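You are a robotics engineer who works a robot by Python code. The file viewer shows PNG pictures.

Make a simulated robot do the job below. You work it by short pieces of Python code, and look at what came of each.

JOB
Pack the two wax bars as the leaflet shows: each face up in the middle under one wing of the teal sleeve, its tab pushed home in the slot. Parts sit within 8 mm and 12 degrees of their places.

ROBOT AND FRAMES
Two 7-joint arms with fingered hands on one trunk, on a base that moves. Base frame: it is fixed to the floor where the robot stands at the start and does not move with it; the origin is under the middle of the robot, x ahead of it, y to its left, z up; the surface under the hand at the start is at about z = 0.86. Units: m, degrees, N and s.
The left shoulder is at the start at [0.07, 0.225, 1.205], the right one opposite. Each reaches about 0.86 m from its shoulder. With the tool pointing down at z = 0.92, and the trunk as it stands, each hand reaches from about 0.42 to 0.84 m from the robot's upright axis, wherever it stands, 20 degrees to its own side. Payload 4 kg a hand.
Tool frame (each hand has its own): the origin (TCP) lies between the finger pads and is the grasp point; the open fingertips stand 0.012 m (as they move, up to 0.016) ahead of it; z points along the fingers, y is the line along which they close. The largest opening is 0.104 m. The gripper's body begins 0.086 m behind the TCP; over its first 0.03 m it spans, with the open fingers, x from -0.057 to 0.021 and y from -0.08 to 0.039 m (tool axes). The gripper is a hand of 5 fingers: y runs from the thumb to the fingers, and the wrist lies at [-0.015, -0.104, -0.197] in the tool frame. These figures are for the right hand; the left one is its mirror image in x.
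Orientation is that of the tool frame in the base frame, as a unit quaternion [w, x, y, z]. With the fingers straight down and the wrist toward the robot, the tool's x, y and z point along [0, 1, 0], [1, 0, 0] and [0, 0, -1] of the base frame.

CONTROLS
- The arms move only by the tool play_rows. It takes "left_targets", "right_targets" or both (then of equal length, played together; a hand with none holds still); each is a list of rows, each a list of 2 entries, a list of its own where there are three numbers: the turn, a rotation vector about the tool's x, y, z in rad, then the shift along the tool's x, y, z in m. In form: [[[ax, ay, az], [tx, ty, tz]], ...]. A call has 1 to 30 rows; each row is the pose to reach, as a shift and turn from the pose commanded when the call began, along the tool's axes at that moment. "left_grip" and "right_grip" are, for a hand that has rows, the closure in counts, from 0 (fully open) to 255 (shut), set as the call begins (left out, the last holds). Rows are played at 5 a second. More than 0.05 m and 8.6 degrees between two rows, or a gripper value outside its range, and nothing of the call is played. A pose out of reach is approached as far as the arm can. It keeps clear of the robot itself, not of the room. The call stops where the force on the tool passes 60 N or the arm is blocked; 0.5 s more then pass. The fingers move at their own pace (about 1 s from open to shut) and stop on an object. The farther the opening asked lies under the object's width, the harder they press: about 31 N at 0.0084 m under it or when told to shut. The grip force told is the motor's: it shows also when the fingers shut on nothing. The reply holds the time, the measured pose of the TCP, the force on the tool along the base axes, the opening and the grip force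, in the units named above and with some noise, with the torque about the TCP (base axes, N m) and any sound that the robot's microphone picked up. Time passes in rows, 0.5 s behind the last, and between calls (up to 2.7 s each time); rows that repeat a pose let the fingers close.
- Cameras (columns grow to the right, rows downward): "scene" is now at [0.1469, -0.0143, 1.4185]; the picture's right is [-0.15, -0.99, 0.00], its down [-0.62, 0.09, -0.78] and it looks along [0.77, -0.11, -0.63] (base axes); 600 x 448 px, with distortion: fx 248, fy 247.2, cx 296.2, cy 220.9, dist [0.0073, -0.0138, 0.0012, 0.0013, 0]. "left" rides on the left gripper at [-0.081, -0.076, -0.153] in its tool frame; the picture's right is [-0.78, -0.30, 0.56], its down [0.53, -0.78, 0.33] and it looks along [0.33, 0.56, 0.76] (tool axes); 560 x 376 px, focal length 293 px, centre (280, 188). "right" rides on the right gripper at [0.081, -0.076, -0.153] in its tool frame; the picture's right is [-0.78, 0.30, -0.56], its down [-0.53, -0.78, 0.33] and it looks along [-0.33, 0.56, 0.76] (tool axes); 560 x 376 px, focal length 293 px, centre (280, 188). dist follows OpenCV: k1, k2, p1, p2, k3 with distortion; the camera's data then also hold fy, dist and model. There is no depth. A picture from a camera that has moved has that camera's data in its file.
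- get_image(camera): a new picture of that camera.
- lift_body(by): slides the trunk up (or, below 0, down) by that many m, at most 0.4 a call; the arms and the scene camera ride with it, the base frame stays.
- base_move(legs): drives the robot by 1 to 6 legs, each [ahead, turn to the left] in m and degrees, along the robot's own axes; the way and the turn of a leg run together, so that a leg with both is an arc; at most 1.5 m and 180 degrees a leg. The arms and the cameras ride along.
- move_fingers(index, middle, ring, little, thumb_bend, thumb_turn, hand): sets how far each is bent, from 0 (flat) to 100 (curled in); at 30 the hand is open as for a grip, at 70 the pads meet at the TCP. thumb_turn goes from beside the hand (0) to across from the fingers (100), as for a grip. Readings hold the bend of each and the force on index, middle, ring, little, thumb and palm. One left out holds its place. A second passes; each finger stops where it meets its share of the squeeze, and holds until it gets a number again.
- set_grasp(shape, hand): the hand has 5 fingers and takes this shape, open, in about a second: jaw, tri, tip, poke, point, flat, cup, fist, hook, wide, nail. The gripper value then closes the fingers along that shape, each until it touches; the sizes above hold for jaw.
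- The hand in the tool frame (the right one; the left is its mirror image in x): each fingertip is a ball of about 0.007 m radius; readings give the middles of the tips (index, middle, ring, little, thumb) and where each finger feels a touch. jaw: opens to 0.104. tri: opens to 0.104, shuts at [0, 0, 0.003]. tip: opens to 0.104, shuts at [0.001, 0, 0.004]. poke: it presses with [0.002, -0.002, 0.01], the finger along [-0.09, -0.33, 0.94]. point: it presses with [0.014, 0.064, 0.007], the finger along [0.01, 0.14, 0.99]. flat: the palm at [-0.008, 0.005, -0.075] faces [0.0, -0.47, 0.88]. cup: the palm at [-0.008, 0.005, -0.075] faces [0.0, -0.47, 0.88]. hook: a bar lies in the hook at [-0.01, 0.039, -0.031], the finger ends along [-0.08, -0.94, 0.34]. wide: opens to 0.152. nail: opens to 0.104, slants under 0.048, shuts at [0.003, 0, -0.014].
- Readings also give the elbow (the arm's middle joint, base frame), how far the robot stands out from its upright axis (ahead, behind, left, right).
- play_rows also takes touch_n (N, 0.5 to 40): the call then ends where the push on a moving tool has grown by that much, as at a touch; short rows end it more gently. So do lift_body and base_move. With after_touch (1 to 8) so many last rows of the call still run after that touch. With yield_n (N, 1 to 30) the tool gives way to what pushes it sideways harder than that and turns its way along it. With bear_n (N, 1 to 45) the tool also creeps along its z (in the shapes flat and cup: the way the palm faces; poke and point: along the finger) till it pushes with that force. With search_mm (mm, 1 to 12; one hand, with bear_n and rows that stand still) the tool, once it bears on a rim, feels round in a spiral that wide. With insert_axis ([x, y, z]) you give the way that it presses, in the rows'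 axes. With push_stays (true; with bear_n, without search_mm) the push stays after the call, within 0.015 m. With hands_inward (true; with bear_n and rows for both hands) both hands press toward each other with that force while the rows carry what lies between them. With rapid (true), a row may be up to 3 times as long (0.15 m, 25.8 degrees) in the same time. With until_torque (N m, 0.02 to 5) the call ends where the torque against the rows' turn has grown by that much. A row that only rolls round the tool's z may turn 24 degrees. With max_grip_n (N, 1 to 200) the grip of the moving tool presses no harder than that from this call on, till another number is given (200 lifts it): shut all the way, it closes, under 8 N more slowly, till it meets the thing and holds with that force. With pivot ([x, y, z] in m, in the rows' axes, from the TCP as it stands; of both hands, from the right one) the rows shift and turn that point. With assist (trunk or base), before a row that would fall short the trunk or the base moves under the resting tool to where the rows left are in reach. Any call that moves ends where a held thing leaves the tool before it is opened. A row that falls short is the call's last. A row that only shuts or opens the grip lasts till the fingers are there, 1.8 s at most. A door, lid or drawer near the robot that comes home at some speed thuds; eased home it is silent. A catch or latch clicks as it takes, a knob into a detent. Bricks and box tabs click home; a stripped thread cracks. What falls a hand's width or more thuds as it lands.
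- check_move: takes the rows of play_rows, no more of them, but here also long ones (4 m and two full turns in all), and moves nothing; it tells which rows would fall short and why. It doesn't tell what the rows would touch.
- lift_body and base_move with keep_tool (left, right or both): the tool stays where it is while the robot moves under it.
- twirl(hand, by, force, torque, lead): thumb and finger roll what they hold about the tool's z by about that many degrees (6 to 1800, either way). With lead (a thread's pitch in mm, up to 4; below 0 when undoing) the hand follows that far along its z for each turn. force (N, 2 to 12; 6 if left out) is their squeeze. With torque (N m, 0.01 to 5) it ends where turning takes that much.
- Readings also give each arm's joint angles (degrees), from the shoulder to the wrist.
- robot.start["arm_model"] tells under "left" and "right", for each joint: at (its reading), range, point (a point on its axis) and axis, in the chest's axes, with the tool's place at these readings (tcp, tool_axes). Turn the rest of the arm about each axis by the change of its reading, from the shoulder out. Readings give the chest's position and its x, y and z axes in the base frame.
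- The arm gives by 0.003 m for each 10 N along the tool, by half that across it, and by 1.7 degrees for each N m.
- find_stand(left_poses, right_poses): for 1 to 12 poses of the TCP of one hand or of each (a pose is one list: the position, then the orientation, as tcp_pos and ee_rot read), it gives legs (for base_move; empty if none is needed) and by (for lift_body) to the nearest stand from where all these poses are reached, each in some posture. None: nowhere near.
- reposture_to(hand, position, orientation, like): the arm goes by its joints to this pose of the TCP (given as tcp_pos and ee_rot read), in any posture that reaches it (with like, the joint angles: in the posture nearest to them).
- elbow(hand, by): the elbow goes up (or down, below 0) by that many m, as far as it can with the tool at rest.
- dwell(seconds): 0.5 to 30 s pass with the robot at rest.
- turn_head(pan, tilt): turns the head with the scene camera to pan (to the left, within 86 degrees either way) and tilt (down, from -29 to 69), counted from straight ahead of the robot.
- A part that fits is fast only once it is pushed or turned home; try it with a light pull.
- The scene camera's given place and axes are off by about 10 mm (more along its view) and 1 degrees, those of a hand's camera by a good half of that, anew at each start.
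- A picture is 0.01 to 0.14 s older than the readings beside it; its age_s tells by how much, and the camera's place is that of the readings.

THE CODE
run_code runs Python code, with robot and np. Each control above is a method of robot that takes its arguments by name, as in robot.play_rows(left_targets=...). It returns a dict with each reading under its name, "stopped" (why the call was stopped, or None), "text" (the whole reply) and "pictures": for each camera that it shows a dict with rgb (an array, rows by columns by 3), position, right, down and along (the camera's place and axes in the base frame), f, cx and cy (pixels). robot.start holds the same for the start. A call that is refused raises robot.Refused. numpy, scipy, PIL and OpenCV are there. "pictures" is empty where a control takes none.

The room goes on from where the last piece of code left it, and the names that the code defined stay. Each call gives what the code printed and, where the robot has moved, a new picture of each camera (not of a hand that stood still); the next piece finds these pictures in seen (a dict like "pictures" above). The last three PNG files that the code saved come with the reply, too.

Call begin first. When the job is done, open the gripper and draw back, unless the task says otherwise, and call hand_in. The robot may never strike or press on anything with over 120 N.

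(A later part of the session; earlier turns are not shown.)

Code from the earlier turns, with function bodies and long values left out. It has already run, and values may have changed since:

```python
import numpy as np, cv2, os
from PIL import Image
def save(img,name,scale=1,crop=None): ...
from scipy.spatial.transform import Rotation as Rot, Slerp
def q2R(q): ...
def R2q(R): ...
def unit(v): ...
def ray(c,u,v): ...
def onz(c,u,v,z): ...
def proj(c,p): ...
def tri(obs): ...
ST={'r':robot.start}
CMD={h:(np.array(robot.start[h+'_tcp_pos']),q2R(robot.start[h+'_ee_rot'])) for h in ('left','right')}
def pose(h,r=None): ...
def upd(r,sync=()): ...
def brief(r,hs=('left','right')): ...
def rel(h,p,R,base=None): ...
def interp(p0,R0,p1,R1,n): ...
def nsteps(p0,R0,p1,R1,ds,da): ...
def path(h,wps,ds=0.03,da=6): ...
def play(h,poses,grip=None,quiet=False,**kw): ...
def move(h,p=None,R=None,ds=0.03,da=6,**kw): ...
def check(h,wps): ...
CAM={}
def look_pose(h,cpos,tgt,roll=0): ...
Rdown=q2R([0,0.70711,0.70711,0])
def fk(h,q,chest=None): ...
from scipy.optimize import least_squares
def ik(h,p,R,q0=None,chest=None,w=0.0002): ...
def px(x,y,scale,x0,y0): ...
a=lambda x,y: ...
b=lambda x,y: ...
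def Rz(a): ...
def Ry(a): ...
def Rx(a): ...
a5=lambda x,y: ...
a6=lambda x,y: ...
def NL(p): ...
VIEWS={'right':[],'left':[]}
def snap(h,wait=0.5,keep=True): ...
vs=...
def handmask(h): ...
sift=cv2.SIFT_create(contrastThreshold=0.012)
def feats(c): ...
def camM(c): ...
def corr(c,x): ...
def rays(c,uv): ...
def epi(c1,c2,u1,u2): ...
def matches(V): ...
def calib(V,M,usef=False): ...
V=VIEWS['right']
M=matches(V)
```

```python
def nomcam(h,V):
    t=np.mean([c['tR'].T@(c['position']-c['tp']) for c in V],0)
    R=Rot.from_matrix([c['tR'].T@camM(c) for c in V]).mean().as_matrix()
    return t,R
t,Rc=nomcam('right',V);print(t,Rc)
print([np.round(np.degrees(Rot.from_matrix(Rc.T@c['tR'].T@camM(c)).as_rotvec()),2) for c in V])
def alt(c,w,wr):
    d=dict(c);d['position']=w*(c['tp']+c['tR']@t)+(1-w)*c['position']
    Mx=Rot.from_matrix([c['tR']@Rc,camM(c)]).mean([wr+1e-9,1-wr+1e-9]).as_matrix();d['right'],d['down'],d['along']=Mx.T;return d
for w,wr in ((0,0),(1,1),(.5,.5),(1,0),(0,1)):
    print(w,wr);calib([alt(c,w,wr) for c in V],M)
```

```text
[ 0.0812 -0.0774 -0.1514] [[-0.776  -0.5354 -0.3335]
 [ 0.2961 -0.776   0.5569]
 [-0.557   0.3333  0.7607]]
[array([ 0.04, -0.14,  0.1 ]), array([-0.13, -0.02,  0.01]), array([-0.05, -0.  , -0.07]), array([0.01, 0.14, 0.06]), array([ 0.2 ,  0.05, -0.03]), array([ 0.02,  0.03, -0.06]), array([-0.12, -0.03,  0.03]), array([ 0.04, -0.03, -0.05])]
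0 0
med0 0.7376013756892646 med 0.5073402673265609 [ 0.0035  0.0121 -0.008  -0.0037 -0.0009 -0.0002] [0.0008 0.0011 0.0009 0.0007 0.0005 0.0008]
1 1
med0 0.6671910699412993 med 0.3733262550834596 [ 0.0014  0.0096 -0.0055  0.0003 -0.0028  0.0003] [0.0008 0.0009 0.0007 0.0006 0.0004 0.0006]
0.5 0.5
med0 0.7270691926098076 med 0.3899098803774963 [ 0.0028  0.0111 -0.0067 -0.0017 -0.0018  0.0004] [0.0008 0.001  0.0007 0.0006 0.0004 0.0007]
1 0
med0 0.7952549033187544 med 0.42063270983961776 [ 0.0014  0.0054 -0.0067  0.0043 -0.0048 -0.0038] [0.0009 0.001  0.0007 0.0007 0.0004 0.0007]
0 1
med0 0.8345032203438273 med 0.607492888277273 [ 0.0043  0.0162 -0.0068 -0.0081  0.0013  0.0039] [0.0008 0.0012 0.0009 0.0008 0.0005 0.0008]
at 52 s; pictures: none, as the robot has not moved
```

```python
XR=calib([alt(c,1,1) for c in V],M)
MOUNT={'right':(t+Rc@XR[3:6],Rc@Rot.from_rotvec(XR[:3]).as_matrix()),'left':(np.array([-0.081,-0.0765,-0.152]),Rot.from_matrix(CAM['left'][1]).as_matrix())}
def cal(c):
    d=dict(c);tt,RR=MOUNT[c['h']];d['position']=c['tp']+c['tR']@tt;d['right'],d['down'],d['along']=(c['tR']@RR).T;d['cx']=279.5;d['cy']=187.5;return d
def tipsw(h,r=None):
    r=r or ST['r'];p,R=pose(h,r);return p+np.array(r[h+'_fingertips'])@R.T
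def mark(c,pts,scale=1,crop=None,col=(255,0,0),img=None,rad=2):
    x0,y0=(crop[0],crop[1]) if crop else (0,0)
    if img is None:
        img=c['rgb'] if crop is None else c['rgb'][crop[1]:crop[3],crop[0]:crop[2]]
        img=cv2.resize(img,None,fx=scale,fy=scale,interpolation=cv2.INTER_CUBIC)
    for u,v in proj(c,pts):
        if abs(u)<5000 and abs(v)<5000: cv2.circle(img,(int(round((u-x0+.5)*scale-.5)),int(round((v-y0+.5)*scale-.5))),rad,col,-1)
    return img
c=cal(snap('right',keep=False))
Image.fromarray(mark(c,tipsw('right'),3,(200,130,400,376))).save('a.png')
r=move('right',[0.72,-0.20,1.08],Rdown,quiet=True)
ims=[]
for sh in ('point','poke','nail','tip','flat','hook'):
    r=upd(robot.set_grasp(shape=sh,hand='right'));print(sh,r['right_bend'],r['right_fingertips'])
    ims.append(robot.get_image(camera='right')['pictures']['right']['rgb'])
save(np.vstack([np.hstack(ims[:3]),np.hstack(ims[3:])]),'b.png')
```

```text
med0 0.6671910699412993 med 0.3733262550834596 [ 0.0014  0.0096 -0.0055  0.0003 -0.0028  0.0003] [0.0008 0.0009 0.0007 0.0006 0.0004 0.0006]
point [26.0, 97.0, 97.0, 96.0, 100.0, 60.0] [[0.0133, 0.0629, 0.0006], [-0.0095, -0.0078, -0.0525], [-0.025, -0.0094, -0.0595], [-0.0362, -0.011, -0.0608], [0.017, 0.0328, -0.026]]
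poke [66.0, 90.0, 93.0, 93.0, 100.0, 94.0] [[0.0026, 0.0062, 0.0054], [-0.0094, -0.0034, -0.0436], [-0.025, -0.007, -0.0516], [-0.0391, -0.0094, -0.0564], [0.01, -0.0007, -0.0366]]
nail [31.0, 93.0, 95.0, 96.0, 35.0, 98.0] [[-0.0002, 0.0564, 0.0025], [-0.0084, -0.0037, -0.047], [-0.0246, -0.0074, -0.0547], [-0.0367, -0.009, -0.0603], [0.0012, -0.0567, 0.0019]]
tip [30.0, 93.0, 95.0, 96.0, 30.0, 97.0] [[0.0003, 0.0584, 0.0018], [-0.0084, -0.0037, -0.047], [-0.0246, -0.0074, -0.0547], [-0.0355, -0.0083, -0.0613], [0.0, -0.0593, 0.0013]]
flat [3.0, 2.0, 4.0, 13.0, 34.0, 12.0] [[0.0108, 0.0909, -0.0195], [-0.0111, 0.1029, -0.0161], [-0.0319, 0.0928, -0.0194], [-0.0557, 0.0677, -0.0294], [0.0479, 0.0518, -0.0449]]
hook [58.0, 51.0, 54.0, 62.0, 34.0, 16.0] [[0.009, 0.0337, -0.0159], [-0.0112, 0.0378, -0.0097], [-0.0282, 0.0345, -0.0148], [-0.0481, 0.0259, -0.0298], [0.0479, 0.0502, -0.0415]]
at 60 s; pictures: scene, right, a.png, b.png
```

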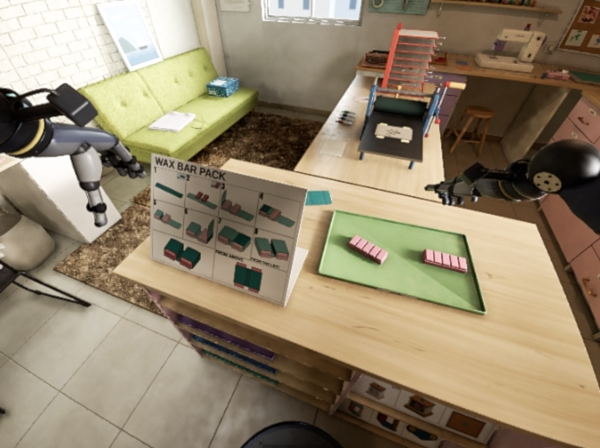

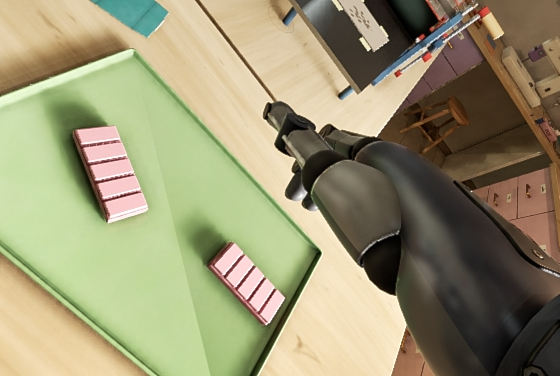

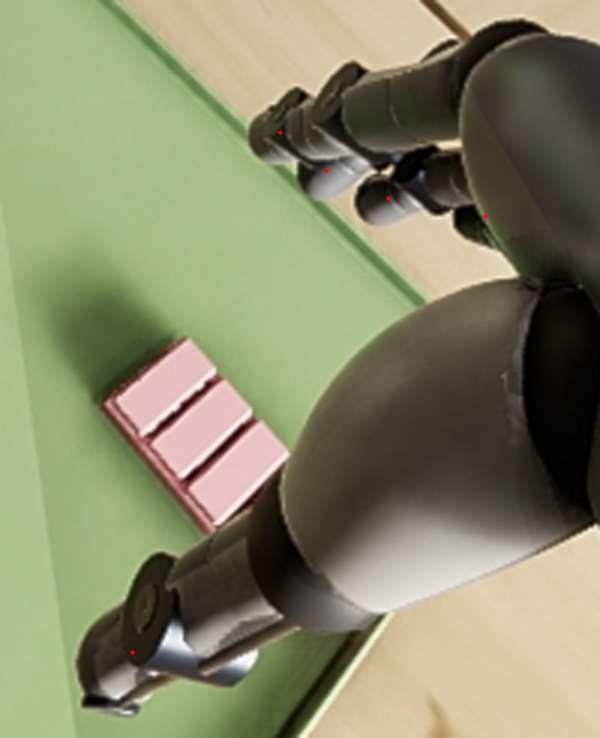

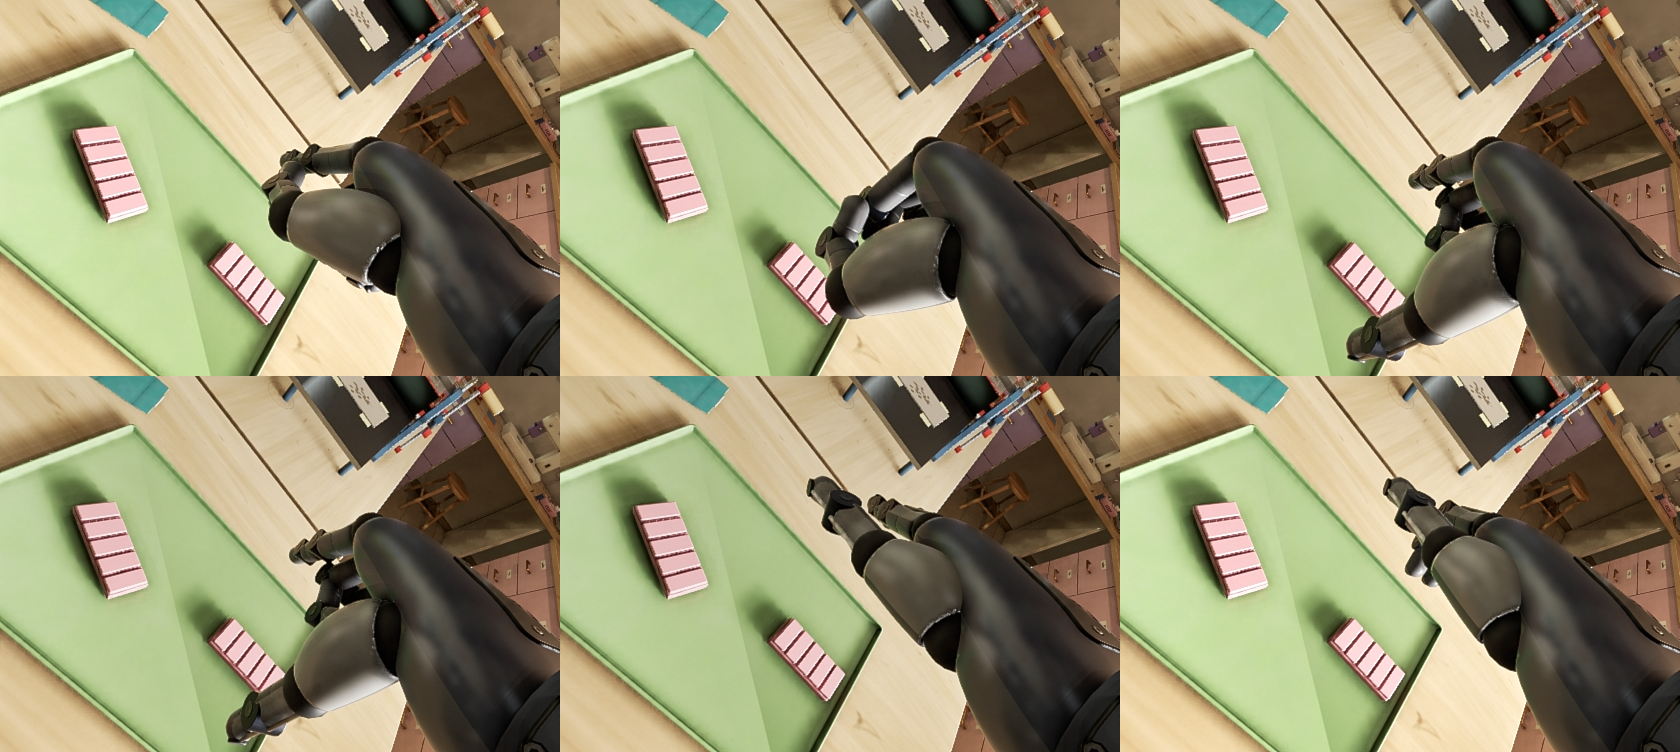

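```python
TH=-19.8; RT=Rz(TH)
def W(n,l,z): return RT@np.array([n,l,z],float)
def NL(p): return RT.T@np.array(p,float)
r=upd(robot.set_grasp(shape='jaw',hand='right'))
r=upd(robot.move_fingers(index=30,middle=12,ring=30,little=30,thumb_bend=34,thumb_turn=10,hand='right'))
r=upd(robot.dwell(seconds=0.5))
print(r['right_bend'],r['right_fingertips'])
r=move('left',[0.60,0.44,1.27],Rdown)
LA,LB,LC=np.array([0.615,0.169,0.867]),np.array([0.766,0.563,0.867]),np.array([0.761,0.114,1.127])
def dleaf(p):
    u=LB-LA;v=LC-LA
    g=np.array([LA+a*u+b*v for a in np.linspace(0,1.03,30) for b in np.linspace(0,1,20)])
    return np.linalg.norm(g-p,axis=1).min()
def clearance(h,q,chest=None):
    p,R,pts=fk(h,q,chest)
    seg=[pts[1]+(pts[3]-pts[1])*t for t in np.linspace(0,1,8)]+[pts[3]+(pts[5]-pts[3])*t for t in np.linspace(0,1,8)]+[pts[5]+(p-pts[5])*t for t in np.linspace(0,1,5)]+[p+R@MOUNT[h][0]]
    return min(dleaf(x) for x in seg)
tp=np.array(ST['r']['right_fingertips']);CP=(tp[0]+tp[2])/2
def slideR(yaw,tilt=15):
    R=Ry(-tilt)@Rdown
    d=R@(tp[0]-tp[2]); R=Rx(-np.degrees(np.arctan2(d[2],d[1])))@R
    return Rz(yaw)@R
def at(pt,R,off): return np.array(pt,float)-R@off,R
print((slideR(0)@(tp-CP).T).T)
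VC=[cal(c) for c in V]
print(tri([(VC[0],)+px(190,257,3,0,0),(VC[1],65/1.3,57/1.3),(VC[7],170/1.3,(524-489)/1.3)]))
for nm,(u,v) in dict(sRf=(302,195),sRn=(190,257),sLf=(248,153),sLn=(126,210),c1f=(505,291),c1n=(318,441),ef=(749,495),en=(654,666)).items(): print(nm,onz(VC[0],*px(u,v,3,0,0),0.866))
wps=[at([0.98,-0.05,1.0],slideR(25),CP),at([1.025,0.135,0.92],slideR(35),CP),at([1.025,0.135,0.87],slideR(35),CP),at(W(0.985,0.40,0.87),slideR(12),CP),at(W(1.0,0.1,0.87),slideR(10),CP)]
for dz in (0,-0.08,-0.15):
    ch=(np.array(ST['r']['chest position'])+[0,0,dz],np.eye(3));q=None
    for p,R in wps:
        q,e1,e2,pts=ik('right',p,R,q,ch);print(dz,np.round(q),round(e1,4),round(e2,1),pts[3],round(clearance('right',q,ch),3))
```

```text
[30.0, 12.0, 30.0, 31.0, 33.0, 42.0] [[0.0056, 0.0585, 0.0029], [-0.0107, 0.0892, -0.0041], [-0.0281, 0.0595, -0.0005], [-0.0435, 0.057, -0.0186], [0.0805, -0.0475, -0.0282]]
t 66.6 stopped: None
  left p [0.6012, 0.4397, 1.2708] q [0.002, 0.708, 0.706, 0.001] F [0.5, -0.2, 0.4] w 0.1037 g 0.1 ff [0.1, 0.0, 0.1, 0.1, 0.0, 0.0]
[[-0.      0.0169  0.    ]
 [ 0.0278 -0.0008  0.0129]
 [ 0.     -0.0169  0.    ]
 [-0.0075 -0.035   0.015 ]
 [-0.1041  0.1109  0.0517]]
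(array([1.0167, 0.1624, 0.8558]), [array([-0.4,  0.4]), array([2.5, 0.3]), array([-1.1, -0.1])])
sRf [1.0481 0.1604 0.866 ]
sRn [1.0102 0.1568 0.866 ]
sLf [1.0466 0.1756 0.866 ]
sLn [1.0088 0.1723 0.866 ]
c1f [1.0729 0.1119 0.866 ]
c1n [0.9936 0.1061 0.866 ]
ef [1.0791 0.0169 0.866 ]
en [1.0052 0.0097 0.866 ]
0 [ 58.  34. -51.  67.  67. -44.  -3.] 0.0 0.0 [ 0.5053 -0.2559  1.1255] 0.165
0 [ 67.  -3. -43.  14.  78. -35. -44.] 0.0001 0.0 [ 0.5694 -0.0523  1.1505] 0.109
0 [ 65.  -5. -39.   7.  83. -29. -55.] 0.0111 2.1 [ 0.5631 -0.0393  1.1386] 0.123
0 [ 65.  -3. -50.   7.  65. -18. -15.] 0.0091 1.3 [ 0.5642 -0.0496  1.1381] 0.156
0 [ 64.  23. -25.   3.  90. -41. -66.] 0.0198 4.7 [ 0.5444 -0.2014  1.1438] 0.358
-0.08 [ 64.  36. -49.  71.  67. -53.   1.] 0.0 0.0 [ 0.5157 -0.2629  1.0768] 0.165
-0.08 [ 68.   6. -52.  36.  70. -42. -19.] 0.0 0.0 [ 0.5714 -0.1031  1.0738] 0.109
-0.08 [ 66.   2. -49.  27.  74. -38. -30.] 0.0 0.0 [ 0.5679 -0.0811  1.0629] 0.135
-0.08 [ 65.   6. -52.  32.  46. -33.  11.] 0.0 0.0 [ 0.5649 -0.1031  1.0573] 0.173
-0.08 [ 49.  42. -39.  58.  71. -39. -13.] 0.0 0.0 [ 0.4617 -0.2949  1.0307] 0.335
-0.15 [ 71.  35. -48.  71.  68. -60.   2.] 0.0 0.0 [ 0.5279 -0.2612  1.0377] 0.165
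-0.15 [ 73.   9. -52.  42.  68. -49. -12.] 0.0 0.0 [ 0.5786 -0.1161  1.0308] 0.109
-0.15 [ 69.   7. -52.  39.  69. -44. -17.] 0.0 0.0 [ 0.5733 -0.1082  1.0104] 0.135
-0.15 [ 69.  11. -53.  42.  45. -42.  17.] 0.0 0.0 [ 0.5703 -0.127   1.0078] 0.173
-0.15 [ 54.  46. -41.  64.  69. -46.  -5.] 0.0 0.0 [ 0.463  -0.3114  0.9886] 0.335
at 67 s; pictures: scene, right, left
```

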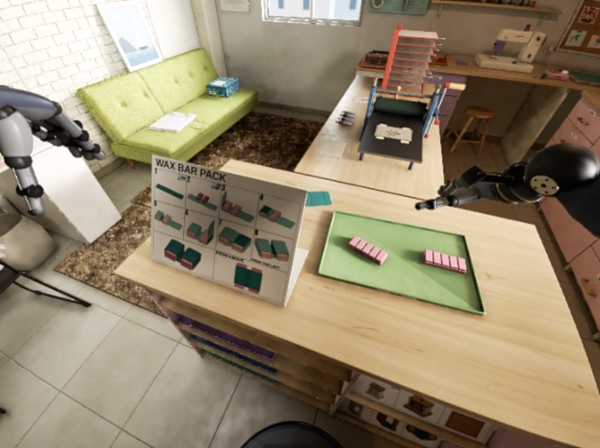

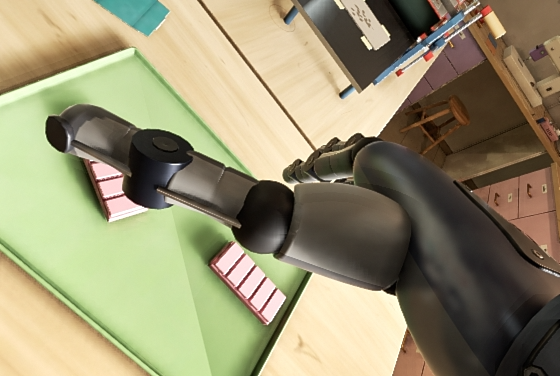

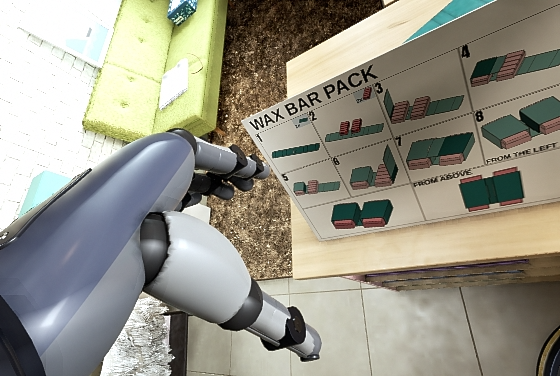

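```python
r=upd(robot.set_grasp(shape='flat',hand='right'))
r=upd(robot.move_fingers(index=30,middle=12,ring=30,little=30,hand='right'))
r=upd(robot.dwell(seconds=0.5))
print(r['right_shape'],r['right_bend'],r['right_fingertips'])
tp=np.array(ST['r']['right_fingertips']);CP=(tp[0]+tp[2])/2
print((slideR(0)@(tp-CP).T).T)
r=move('right',[0.80,-0.16,1.13],Rdown,quiet=True)
r=upd(robot.lift_body(by=-0.11),sync=('left','right'))
wps=[at([0.98,-0.05,0.98],slideR(25),CP),at([1.03,0.135,0.915],slideR(35),CP)]
print(check('right',wps))
r=play('right',path('right',wps,ds=0.02,da=4))
c=cal(snap('right'));print(tipsw('right'),ST['r']['right_elbow'],clearance('right',ST['r']['right_joint angles']))
```

```text
fingers [30.0, 12.0, 30.0, 30.0, 75.0, 19.0] [[0.0058, 0.0589, 0.0025], [-0.0107, 0.0899, -0.0058], [-0.0279, 0.0601, 0.0004], [-0.0467, 0.0561, -0.0191], [0.04, 0.0559, -0.0473]]
[[-0.0003  0.0169  0.    ]
 [ 0.0275 -0.0007  0.0149]
 [ 0.0003 -0.0169  0.    ]
 [-0.0086 -0.0369  0.0165]
 [-0.0161  0.0477  0.0496]]
every row is in reach
right fingertips at the last pose, as now bent (base frame): [[1.021, 0.148, 0.913], [1.054, 0.149, 0.929], [1.041, 0.12, 0.914], [1.045, 0.099, 0.93], [0.991, 0.164, 0.963]]
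t 76.8 stopped: None
  right p [0.9754, 0.1113, 0.8991] q [0.029, 0.464, 0.876, 0.13] F [0.5, -0.6, 1.0] w 0.0458 g 0.0 ff [0.0, 0.0, 0.0, 0.1, 0.0, 0.0]
[[1.0201 0.148  0.9118]
 [1.053  0.1493 0.9265]
 [1.0397 0.1205 0.9117]
 [1.0438 0.099  0.9282]
 [0.9901 0.1646 0.9625]] [0.5731, -0.1022, 1.0525] 0.11637755780314396
at 77 s; pictures: scene, right, left
```

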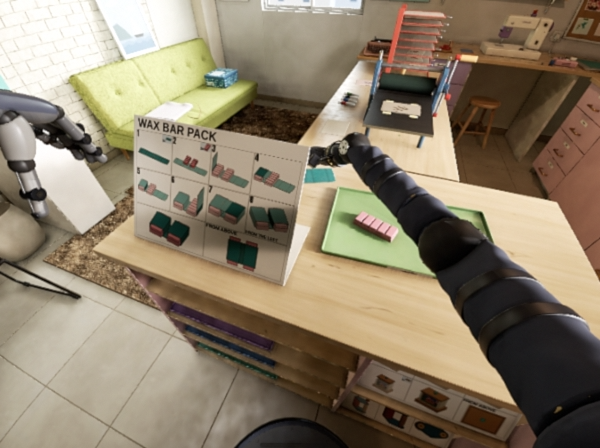

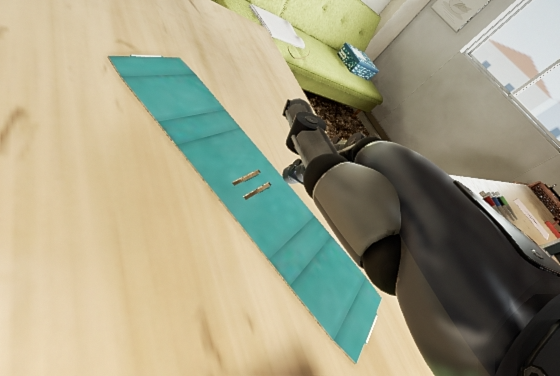

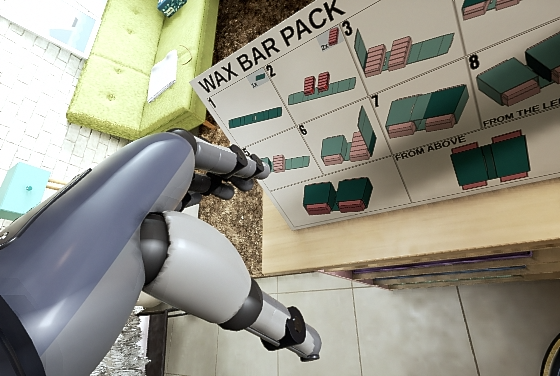

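```python
C8=c
save(C8['rgb'],'a.png',4,(100,40,400,376))
for nm,(u,v),w in [('sRf',(302,195),(269.5,184)),('sRn',(190,257),(244,198)),('sLf',(248,153),(258.5,171)),('sLn',(126,210),(233,184)),('en',(654,666),(356,364)),('ef',(749,495),(381,297))]:
    print(nm,tri([(VC[0],)+px(u,v,3,0,0),(C8,)+w]))
```

```text
sRf (array([1.0548, 0.1647, 0.8581]), [array([0. , 0.2]), array([ 0.1, -0.2])])
sRn (array([1.0166, 0.162 , 0.857 ]), [array([-0. , -0.3]), array([-0.1,  0.3])])
sLf (array([1.0547, 0.1816, 0.8567]), [array([0., 0.]), array([ 0., -0.])])
sLn (array([1.0137, 0.1769, 0.8591]), [array([-0. , -0.3]), array([-0.1,  0.2])])
en (array([1.0097, 0.0083, 0.8588]), [array([-0. ,  0.3]), array([ 0.1, -0.4])])
ef (array([1.0873, 0.016 , 0.8585]), [array([ 0. , -0.3]), array([-0.1,  0.4])])
at 77 s; pictures: a.png
```

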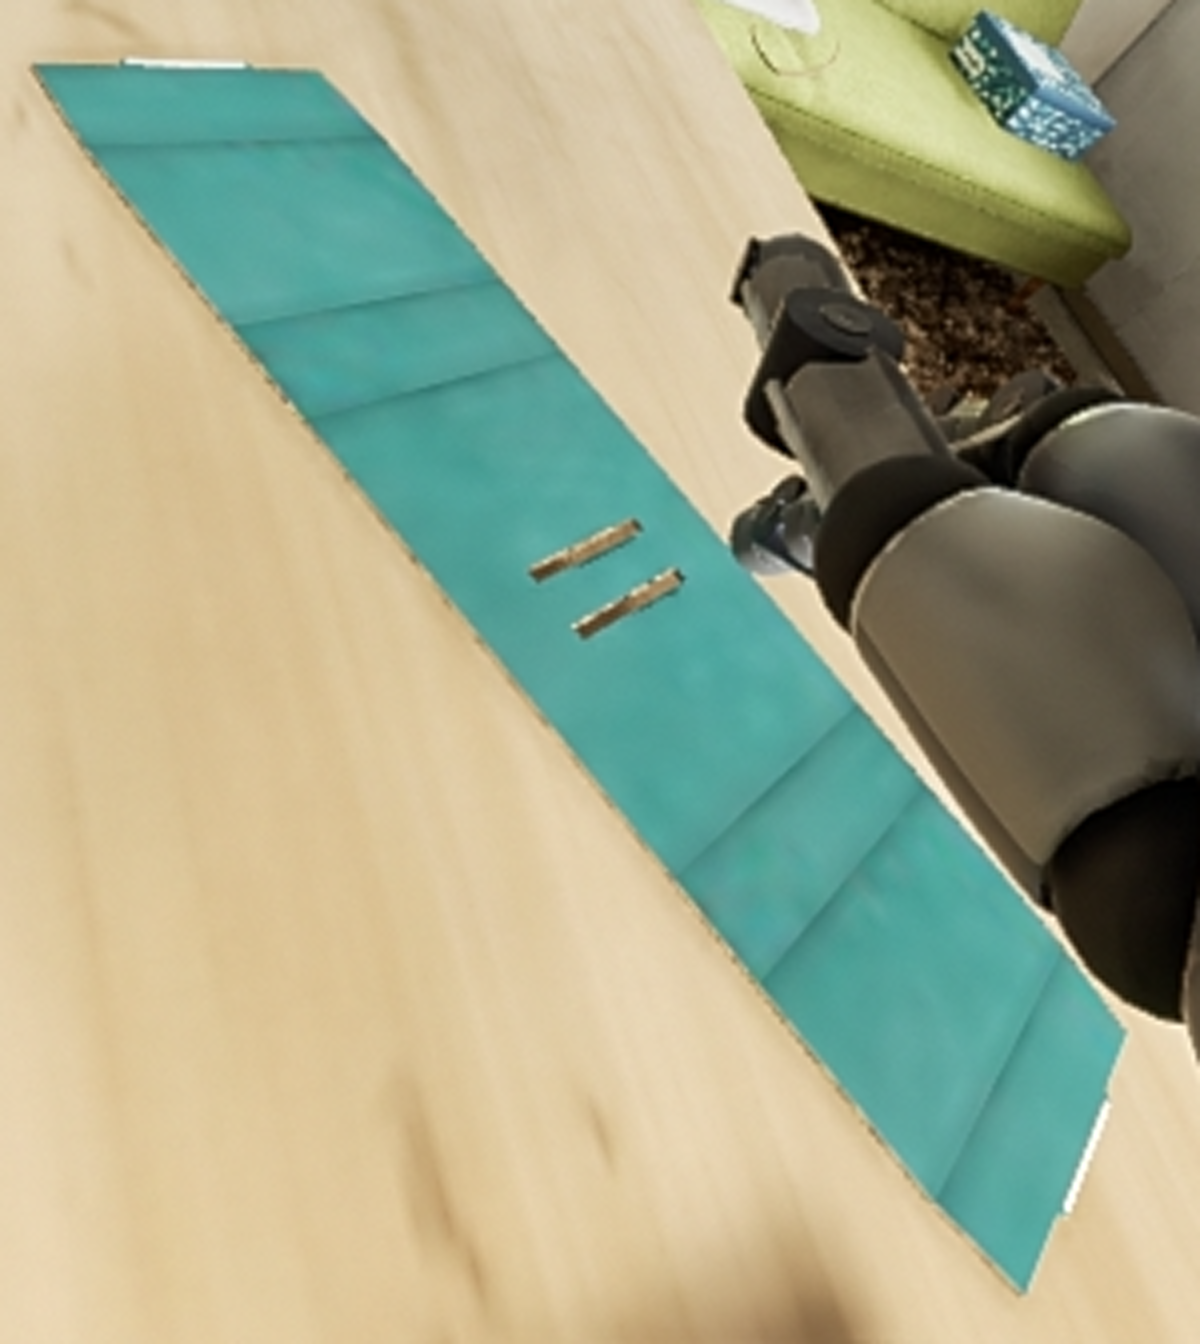

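```python
Rs=slideR(35)
r=move('right',*at([1.038,0.138,0.885],Rs,CP),ds=0.01)
r=move('right',*at([1.038,0.138,0.858],Rs,CP),ds=0.002,touch_n=2.0)
print(r['text']);print(tipsw('right'))
```

```text
t 78.5 stopped: None
  right p [0.9836, 0.1146, 0.8702] q [0.029, 0.465, 0.875, 0.13] F [0.2, -0.1, -0.2] w 0.0458 g 0.1 ff [0.1, 0.1, 0.1, 0.0, 0.0, 0.0]
t 81.1 stopped: stopped in row 10 (right hand): the force on the tool changed by as much as was asked; the commanded pose now lies on the row's line, as far along as the tool got
  right p [0.9842, 0.1142, 0.8545] q [0.03, 0.464, 0.875, 0.132] F [1.1, 0.6, 2.7] w 0.0466 g 1.3 ff [2.8, 0.0, 0.0, 0.0, 0.0, 0.0]
   >> right_touch: [[0.005, 0.0548, 0.0077], -, -, -, -]
time_s: 81.1
left_tcp_pos: [0.5988, 0.4395, 1.1581]
left_ee_rot: [0.002, 0.708, 0.706, 0.001]
left_contact_force: [0.1, 0.8, 1.0]
left_wrist_torque: [-0.01, 0.01, 0.01]
left_grip_width: 0.1037
left_grasp_force: 0.1
left_shape: jaw
left_bend: [30.0, 30.0, 30.0, 30.0, 30.0, 97.0]
left_finger forces: [0.0, 0.0, 0.0, 0.1, 0.0, 0.0]
left_fingertips: [[-0.0057, 0.0582, 0.0022], [0.0101, 0.0587, 0.004], [0.0281, 0.0604, 0.0004], [0.0432, 0.0565, -0.0195], [-0.001, -0.0593, 0.0018]]
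left_joint angles: [84.2, 68.5, -36.3, 127.1, 85.9, -108.8, 50.8]
left_elbow: [0.3914, 0.6729, 1.1544]
right_tcp_pos: [0.9842, 0.1142, 0.8545]
right_ee_rot: [0.03, 0.464, 0.875, 0.132]
right_contact_force: [1.1, 0.6, 2.7]
right_wrist_torque: [0.1, -0.13, -0.03]
right_grip_width: 0.0466
right_grasp_force: 1.3
right_shape: fingers
right_bend: [31.0, 12.0, 31.0, 30.0, 75.0, 19.0]
right_finger forces: [2.8, 0.0, 0.0, 0.0, 0.0, 0.0]
right_fingertips: [[0.0061, 0.0572, 0.0033], [-0.0107, 0.0899, -0.0058], [-0.0276, 0.0585, -0.0002], [-0.0467, 0.0561, -0.0191], [0.04, 0.0564, -0.0483]]
right_touch: [[0.005, 0.0548, 0.0077], -, -, -, -]
right_joint angles: [69.8, 0.5, -48.5, 23.8, 71.3, -38.9, -29.0]
right_elbow: [0.5769, -0.0696, 1.0537]
right joints allow a turn about the tool's z of: [0.0, 0.0]
trunk travel left (down, up): [-0.649, 0.291]
robot x, y, heading: [0.1931, 0.1407, -0.1]
stands out: [0.882, 0.27, 0.606, 0.308]
chest position: [0.1911, 0.1435, 1.1531]
chest axes: [[1.0, -0.0006, 0.0003], [0.0006, 1.0, -0.0003], [-0.0003, 0.0003, 1.0]]
head pan, tilt: [-0.1, 45.0]
stopped in row 10 (right hand): the force on the tool changed by as much as was asked; the commanded pose now lies on the row's line, as far along as the tool got
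[[1.0273 0.1504 0.8666]
 [1.0616 0.1523 0.8826]
 [1.0469 0.1228 0.8679]
 [1.0525 0.102  0.8842]
 [0.9984 0.1673 0.9184]]
at 81 s; pictures: scene, right
```

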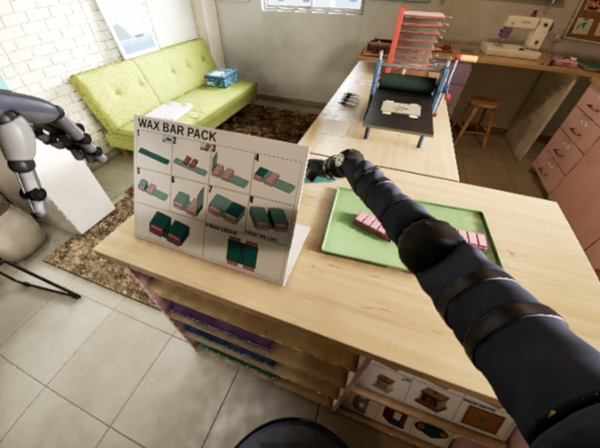

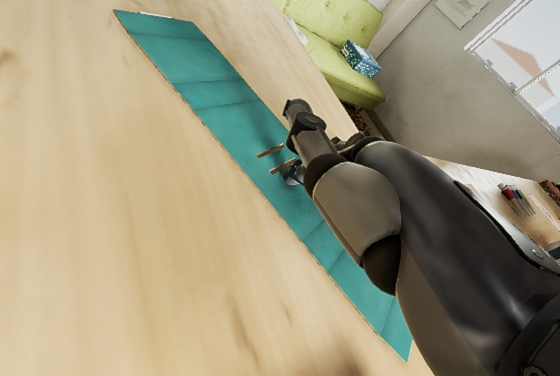

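```python
tp=np.array(ST['r']['right_fingertips']);CP=(tp[0]+tp[2])/2
def cp_now(h='right',off=None):
    p,R=CMD[h];return p+R@(CP if off is None else off)
def slide(h,wps,n=5,ds=0.008,da=2,**kw):
    poses=path(h,wps,ds,da);assert len(poses)<=30,len(poses)
    ax=(CMD[h][1].T@np.array([0,0,-1.])).tolist()
    return play(h,poses,bear_n=n,insert_axis=ax,**kw)
c0=cp_now();print(c0)
r=slide('right',[at(c0,slideR(35),CP),at(c0,slideR(35),CP),at(c0+[0.005,-0.025,0],slideR(30),CP)],ds=0.004,da=1)
print(tipsw('right'),r['right_touch'])
```

```text
[1.0371 0.1366 0.8672]
t 83.6 stopped: None
  right p [0.9877, 0.096, 0.8551] q [0.019, 0.498, 0.855, 0.146] F [0.3, 2.1, 5.8] w 0.0466 g 3.0 ff [6.2, 0.1, 0.1, 0.0, 0.0, 0.0]
   >> right_touch: [[0.0073, 0.0523, 0.0085], -, -, -, -]
[[1.0306 0.1275 0.8666]
 [1.0681 0.127  0.8836]
 [1.0505 0.0994 0.8697]
 [1.0553 0.0775 0.8832]
 [1.0067 0.1452 0.921 ]] [[0.0073, 0.0523, 0.0085], None, None, None, None]
at 84 s; pictures: scene, right
```

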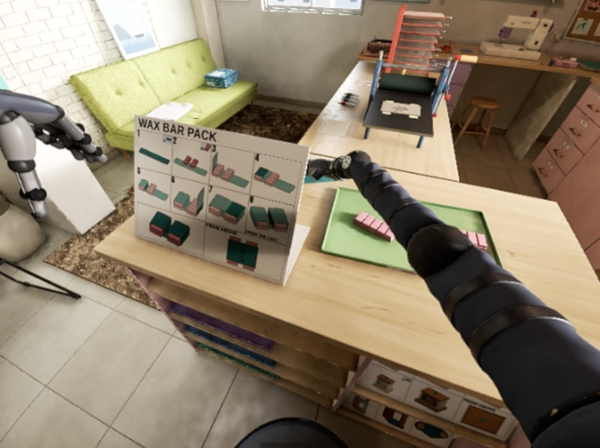

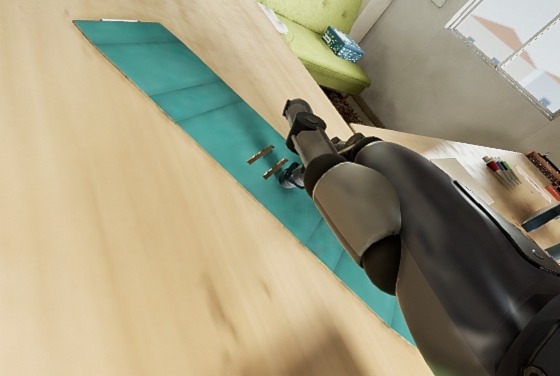

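```python
print(ST['r']['right_fingertips'])
p,R=CMD['right'];tw=tipsw('right');ax=unit(np.cross([0,0,1],tw[2]-tw[0]))
for k in range(3):
    p,R=CMD['right'];piv=tipsw('right')[0]
    dR=Rot.from_rotvec(ax*np.radians(2.5)).as_matrix()
    P1=(piv+dR@(p-piv),dR@R)
    r=play('right',[P1,P1,P1],bear_n=5,insert_axis=(R.T@[0,0,-1.]).tolist())
    print(tipsw('right')[[0,2]])
    if r['right_finger forces'][2]>1.5: break
```

```text
[[0.0067, 0.0539, 0.0039], [-0.0107, 0.0899, -0.0058], [-0.0271, 0.0586, -0.002], [-0.0467, 0.0561, -0.0191], [0.04, 0.0564, -0.0483]]
t 84.7 stopped: None
  right p [0.9874, 0.0962, 0.8552] q [0.003, 0.497, 0.854, 0.153] F [0.1, 2.8, 6.6] w 0.0457 g 3.3 ff [0.0, 0.0, 6.8, 0.0, 0.1, 0.0]
   >> right_touch: [-, -, [-0.0322, 0.0627, 0.0061], -, -]
[[1.0336 0.1285 0.8689]
 [1.0531 0.0994 0.8668]]
at 85 s; pictures: scene
```

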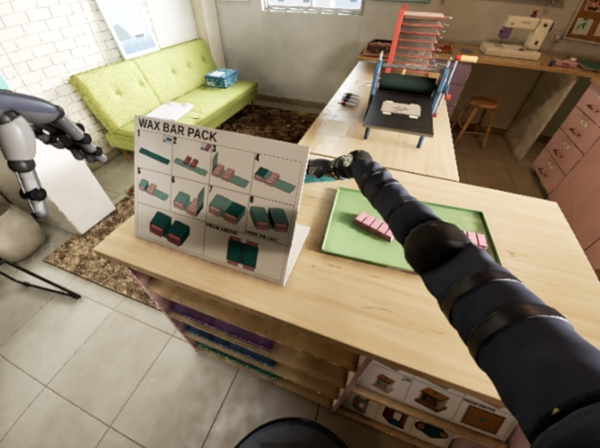

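```python
def roll(h,deg,n=5):
    p,R=CMD[h];tw=tipsw(h);ax=unit(np.cross([0,0,1],tw[2]-tw[0]));piv=(tw[0]+tw[2])/2
    dR=Rot.from_rotvec(ax*np.radians(deg)).as_matrix()
    P1=(piv+dR@(p-piv),dR@R)
    r=play(h,[P1,P1,P1],bear_n=n,insert_axis=(R.T@[0,0,-1.]).tolist(),quiet=True)
    print(deg,r[h+'_finger forces'],r[h+'_contact_force'],tipsw(h)[[0,2],2]);return r
r=roll('right',-1.2)
```

```text
-1.2 [0.2, 0.1, 4.4, 0.0, 0.0, 0.1] [-0.5, 1.8, 5.4] [0.8692 0.8682]
at 86 s; pictures: scene
```

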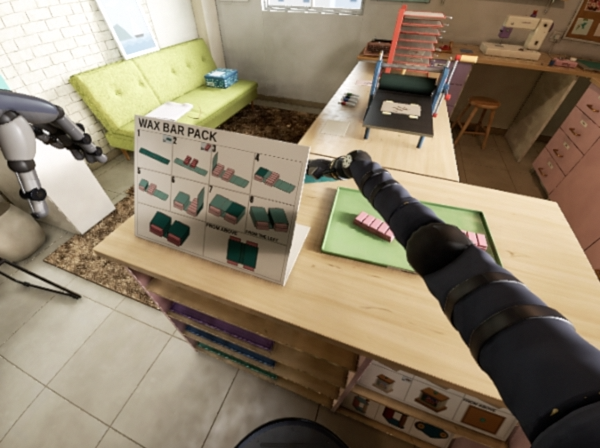

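```python
r=roll('right',-0.6,n=7)
tp=np.array(ST['r']['right_fingertips']);CP=(tp[0]+tp[2])/2
def slide_by(h,d,yaw,n=7,ds=0.008,da=1.5,off=None):
    off=CP if off is None else off
    p,R=CMD[h];c0=p+R@off
    k=max(2,int(np.ceil(np.linalg.norm(d)/ds)),int(np.ceil(abs(yaw)/da)))
    assert k<=30,k
    poses=[at(c0+np.array(d)*t,Rz(yaw*t)@R,off) for t in np.arange(1,k+1)/k]
    r=play(h,poses,bear_n=n,insert_axis=(R.T@[0,0,-1.]).tolist());print(NL(cp_now(h,off)));return r
print(NL(cp_now()))
r=slide_by('right',W(0.025,-0.03,0),-10)
def rectify(c,cen,z,yaw=TH,size=(0.40,0.20),res=0.0005):
    # top view: picture right = -l , picture up = +n
    w,h_=int(size[0]/res),int(size[1]/res)
    u,v=np.meshgrid((np.arange(w)-w/2+.5)*res,(np.arange(h_)-h_/2+.5)*res)
    pts=np.stack([-v.ravel(),-u.ravel(),0*u.ravel()],1)@Rz(yaw).T+[cen[0],cen[1],z]
    X=(pts-c['position'])@camM(c)
    x,y=X[:,0]/X[:,2],X[:,1]/X[:,2]
    if 'dist' in c:
        k1,k2,p1,p2,k3=c['dist'];r2=x*x+y*y;f=1+k1*r2+k2*r2*r2
        x,y=x*f+2*p1*x*y+p2*(r2+2*x*x),y*f+p1*(r2+2*y*y)+2*p2*x*y
    U=(x*c['f']+c['cx']);Vv=(y*c.get('fy',c['f'])+c['cy']);U[X[:,2]<0.02]=-100
    return cv2.remap(c['rgb'],U.reshape(h_,w).astype(np.float32),Vv.reshape(h_,w).astype(np.float32),cv2.INTER_CUBIC)
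c=cal(snap('right',keep=False))
save(rectify(c,cp_now(),0.86,size=(0.5,0.3)),'a.png')
```

```text
-0.6 [2.5, 0.0, 3.6, 0.1, 0.0, 0.0] [0.1, 0.0, 5.4] [0.8665 0.8671]
[0.9464 0.4599 0.8668]
t 89.0 stopped: None
  right p [0.9985, 0.0707, 0.8568] q [0.029, 0.57, 0.808, 0.147] F [-1.7, 3.5, 8.0] w 0.0471 g 4.4 ff [3.5, 0.1, 4.8, 0.1, 0.0, 0.0]
   >> right_touch: [[0.0065, 0.0522, 0.0086], -, [-0.0291, 0.0592, 0.0067], -, -]
[0.969  0.4312 0.8707]
at 90 s; pictures: scene, right, a.png
```

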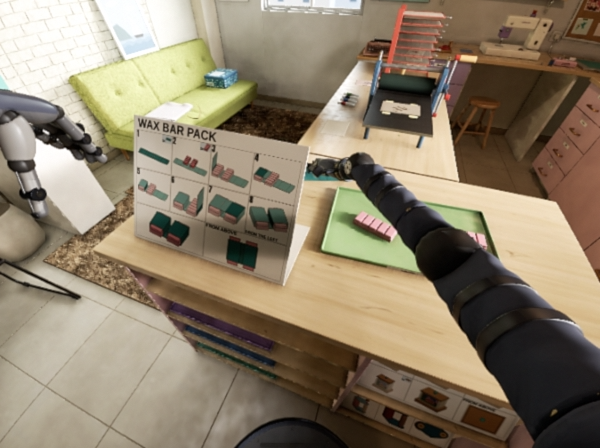

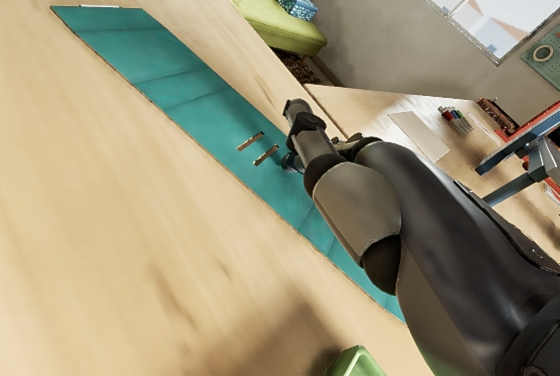

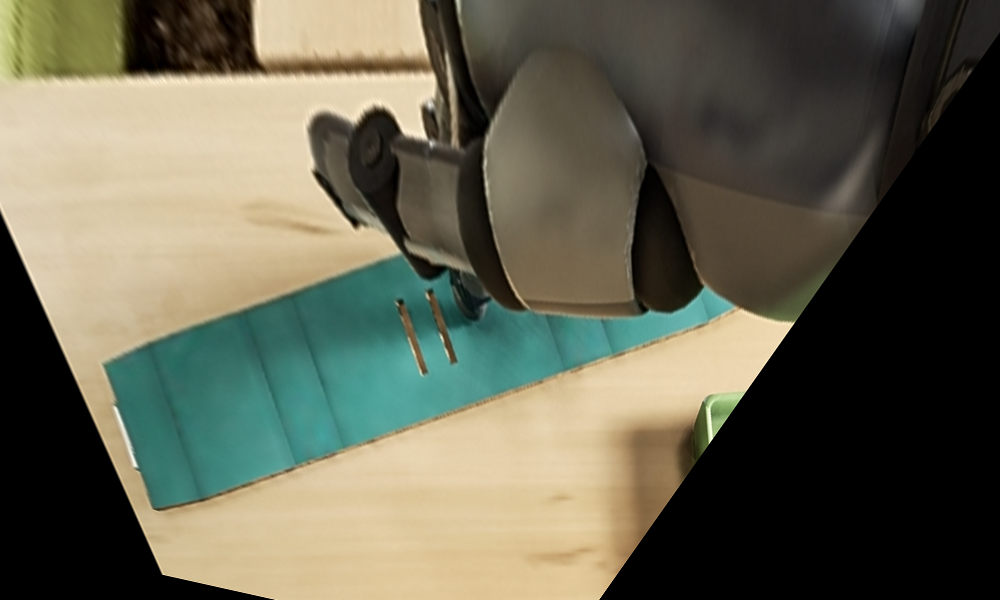

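```python
r=slide_by('right',W(0.028,-0.10,0),-19,ds=0.006,da=1.2)
c=cal(snap('right',keep=False))
save(rectify(c,cp_now(),0.86,size=(0.5,0.3)),'a.png');print(ST['r']['right_joint angles'])
```

```text
t 94.2 stopped: None
  right p [0.9917, -0.0143, 0.8537] q [0.056, 0.694, 0.704, 0.137] F [-0.6, 1.0, 4.3] w 0.0438 g 3.0 ff [0.0, 0.1, 5.2, 0.0, 0.0, 0.0]
   >> right_touch: [-, -, [-0.0282, 0.0626, 0.0058], -, -]
[0.997  0.3303 0.8677]
[61.8, 16.7, -52.7, 50.1, 30.7, -42.1, 34.5]
at 95 s; pictures: scene, right, a.png
```

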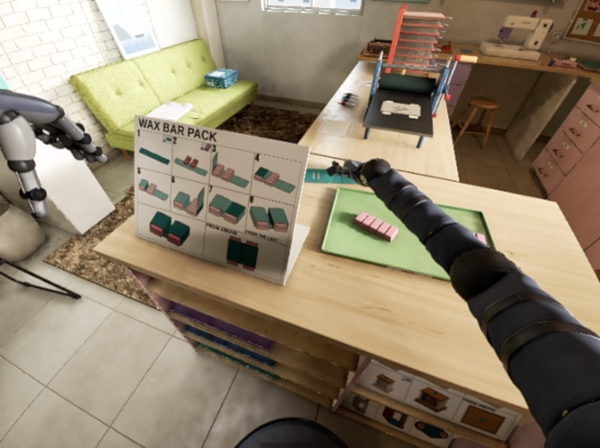

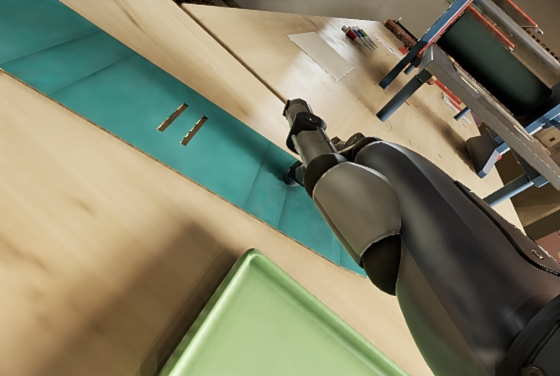

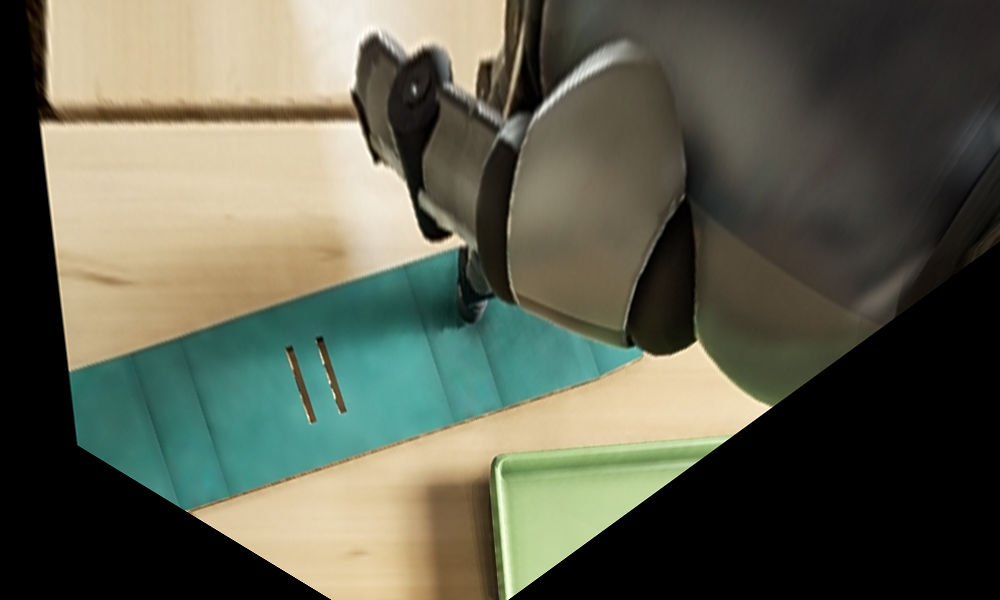

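```python
p,R=CMD['right'];r=move('right',p+[0,0,0.035],R,ds=0.012,quiet=True)
r=upd(robot.move_fingers(index=12,middle=0,ring=12,little=10,hand='right'))
r=upd(robot.dwell(seconds=0.5))
print(r['right_shape'],r['right_bend'],r['right_fingertips'])
tp=np.array(ST['r']['right_fingertips']);CP=(tp[0]+tp[2])/2
print((slideR(0,10)@(tp-CP).T).T)
Rs=slideR(10,10)
r=move('right',*at(W(0.96,0.415,0.90),Rs,CP),ds=0.015,da=3)
c=cal(snap('right'))
save(rectify(c,cp_now(),0.86,size=(0.5,0.3)),'a.png');print(ST['r']['right_joint angles'],tipsw('right'),clearance('right',ST['r']['right_joint angles']))
```

```text
fingers [11.0, 0.0, 12.0, 11.0, 75.0, 6.0] [[0.0092, 0.0831, -0.0109], [-0.0114, 0.1062, -0.0189], [-0.0299, 0.0844, -0.0123], [-0.0532, 0.0686, -0.0289], [0.0399, 0.0564, -0.0479]]
[[-0.0005  0.0196  0.    ]
 [ 0.0208 -0.0015  0.011 ]
 [ 0.0005 -0.0196  0.    ]
 [-0.0179 -0.0434  0.0126]
 [-0.0332  0.0489  0.033 ]]
t 99.1 stopped: None
  right p [0.9635, 0.0608, 0.8704] q [0.036, 0.646, 0.759, 0.074] F [0.4, 0.2, -0.2] w 0.0402 g 0.1 ff [0.1, 0.0, 0.1, 0.0, 0.1, 0.1]
[65.0, 11.2, -54.6, 52.8, 34.6, -53.4, 28.1] [[1.0414 0.0816 0.8948]
 [1.0661 0.0643 0.9055]
 [1.0488 0.0432 0.8948]
 [1.0347 0.0167 0.9077]
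 [1.0048 0.1053 0.9283]] 0.12997707537306247
at 100 s; pictures: scene, right, a.png
```

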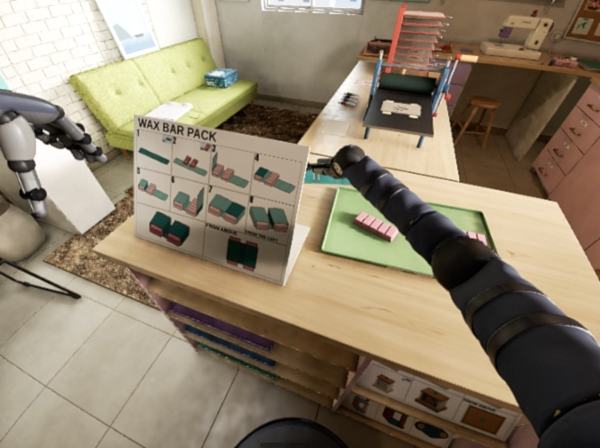

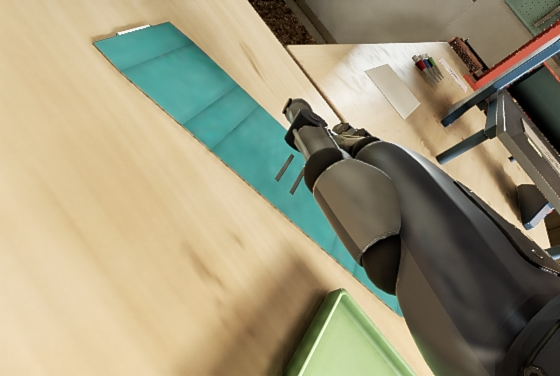

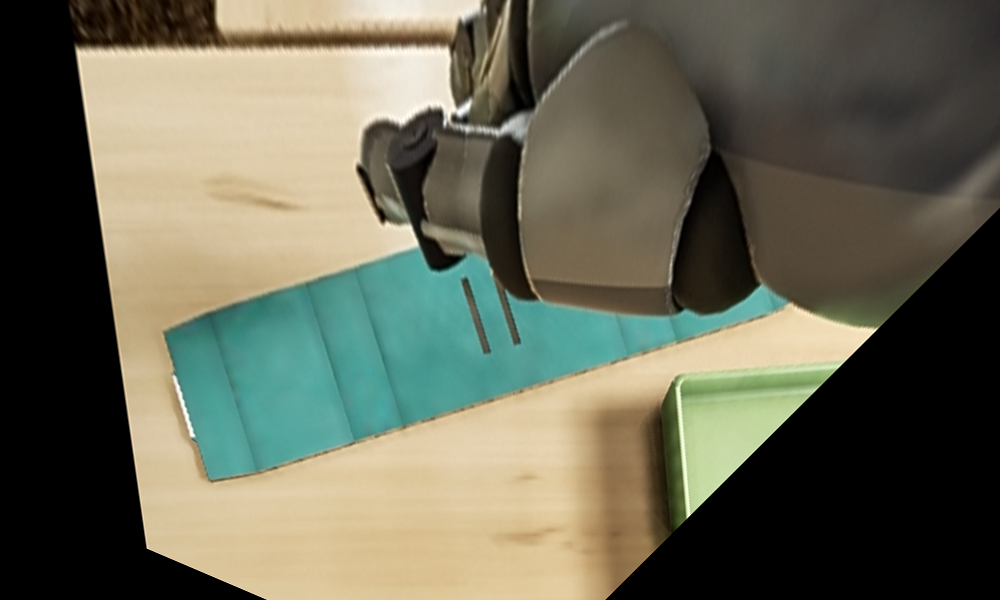

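```python
r=move('right',*at(W(0.956,0.418,0.876),Rs,CP),ds=0.01,quiet=True)
r=move('right',*at(W(0.956,0.418,0.858),Rs,CP),ds=0.002,touch_n=2.0)
r=roll('right',0,n=5)
def level(h,n=5):
    for k in range(4):
        f=ST['r'][h+'_finger forces'];d=(f[0]-f[2])/(f[0]+f[2]+1e-6)
        if abs(d)<0.4: break
        roll(h,d*1.0,n)
level('right');print(ST['r']['right_touch'],ST['r']['right_fingertips'])
```

```text
t 101.9 stopped: stopped in row 4 (right hand): the force on the tool changed by as much as was asked; the commanded pose now lies on the row's line, as far along as the tool got
  right p [0.9603, 0.0653, 0.8436] q [0.038, 0.646, 0.758, 0.076] F [1.1, -0.4, 2.1] w 0.0392 g 1.2 ff [0.1, 0.0, 2.2, 0.0, 0.1, 0.0]
   >> right_touch: [-, -, [-0.0305, 0.0831, -0.0054], -, -]
0 [0.8, 0.0, 3.5, 0.1, 0.0, 0.1] [0.0, -0.1, 4.4] [0.8676 0.8666]
-0.6279068307193417 [1.2, 0.0, 3.9, 0.1, 0.1, 0.0] [2.5, 1.2, 5.8] [0.8678 0.8674]
-0.5294116608996744 [0.0, 0.0, 4.5, 0.1, 0.1, 0.0] [-0.2, 0.4, 4.1] [0.8741 0.8677]
-0.9999997777778271 [3.2, 0.0, 2.6, 0.0, 0.0, 0.0] [1.3, -0.3, 6.1] [0.8666 0.8674]
[[0.0094, 0.0813, -0.0047], None, [-0.0296, 0.0827, -0.0049], None, None] [[0.0102, 0.0813, -0.0098], [-0.0114, 0.1062, -0.0189], [-0.0302, 0.0832, -0.0103], [-0.0532, 0.0686, -0.0289], [0.0399, 0.0564, -0.0479]]
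at 106 s; pictures: scene, right
```

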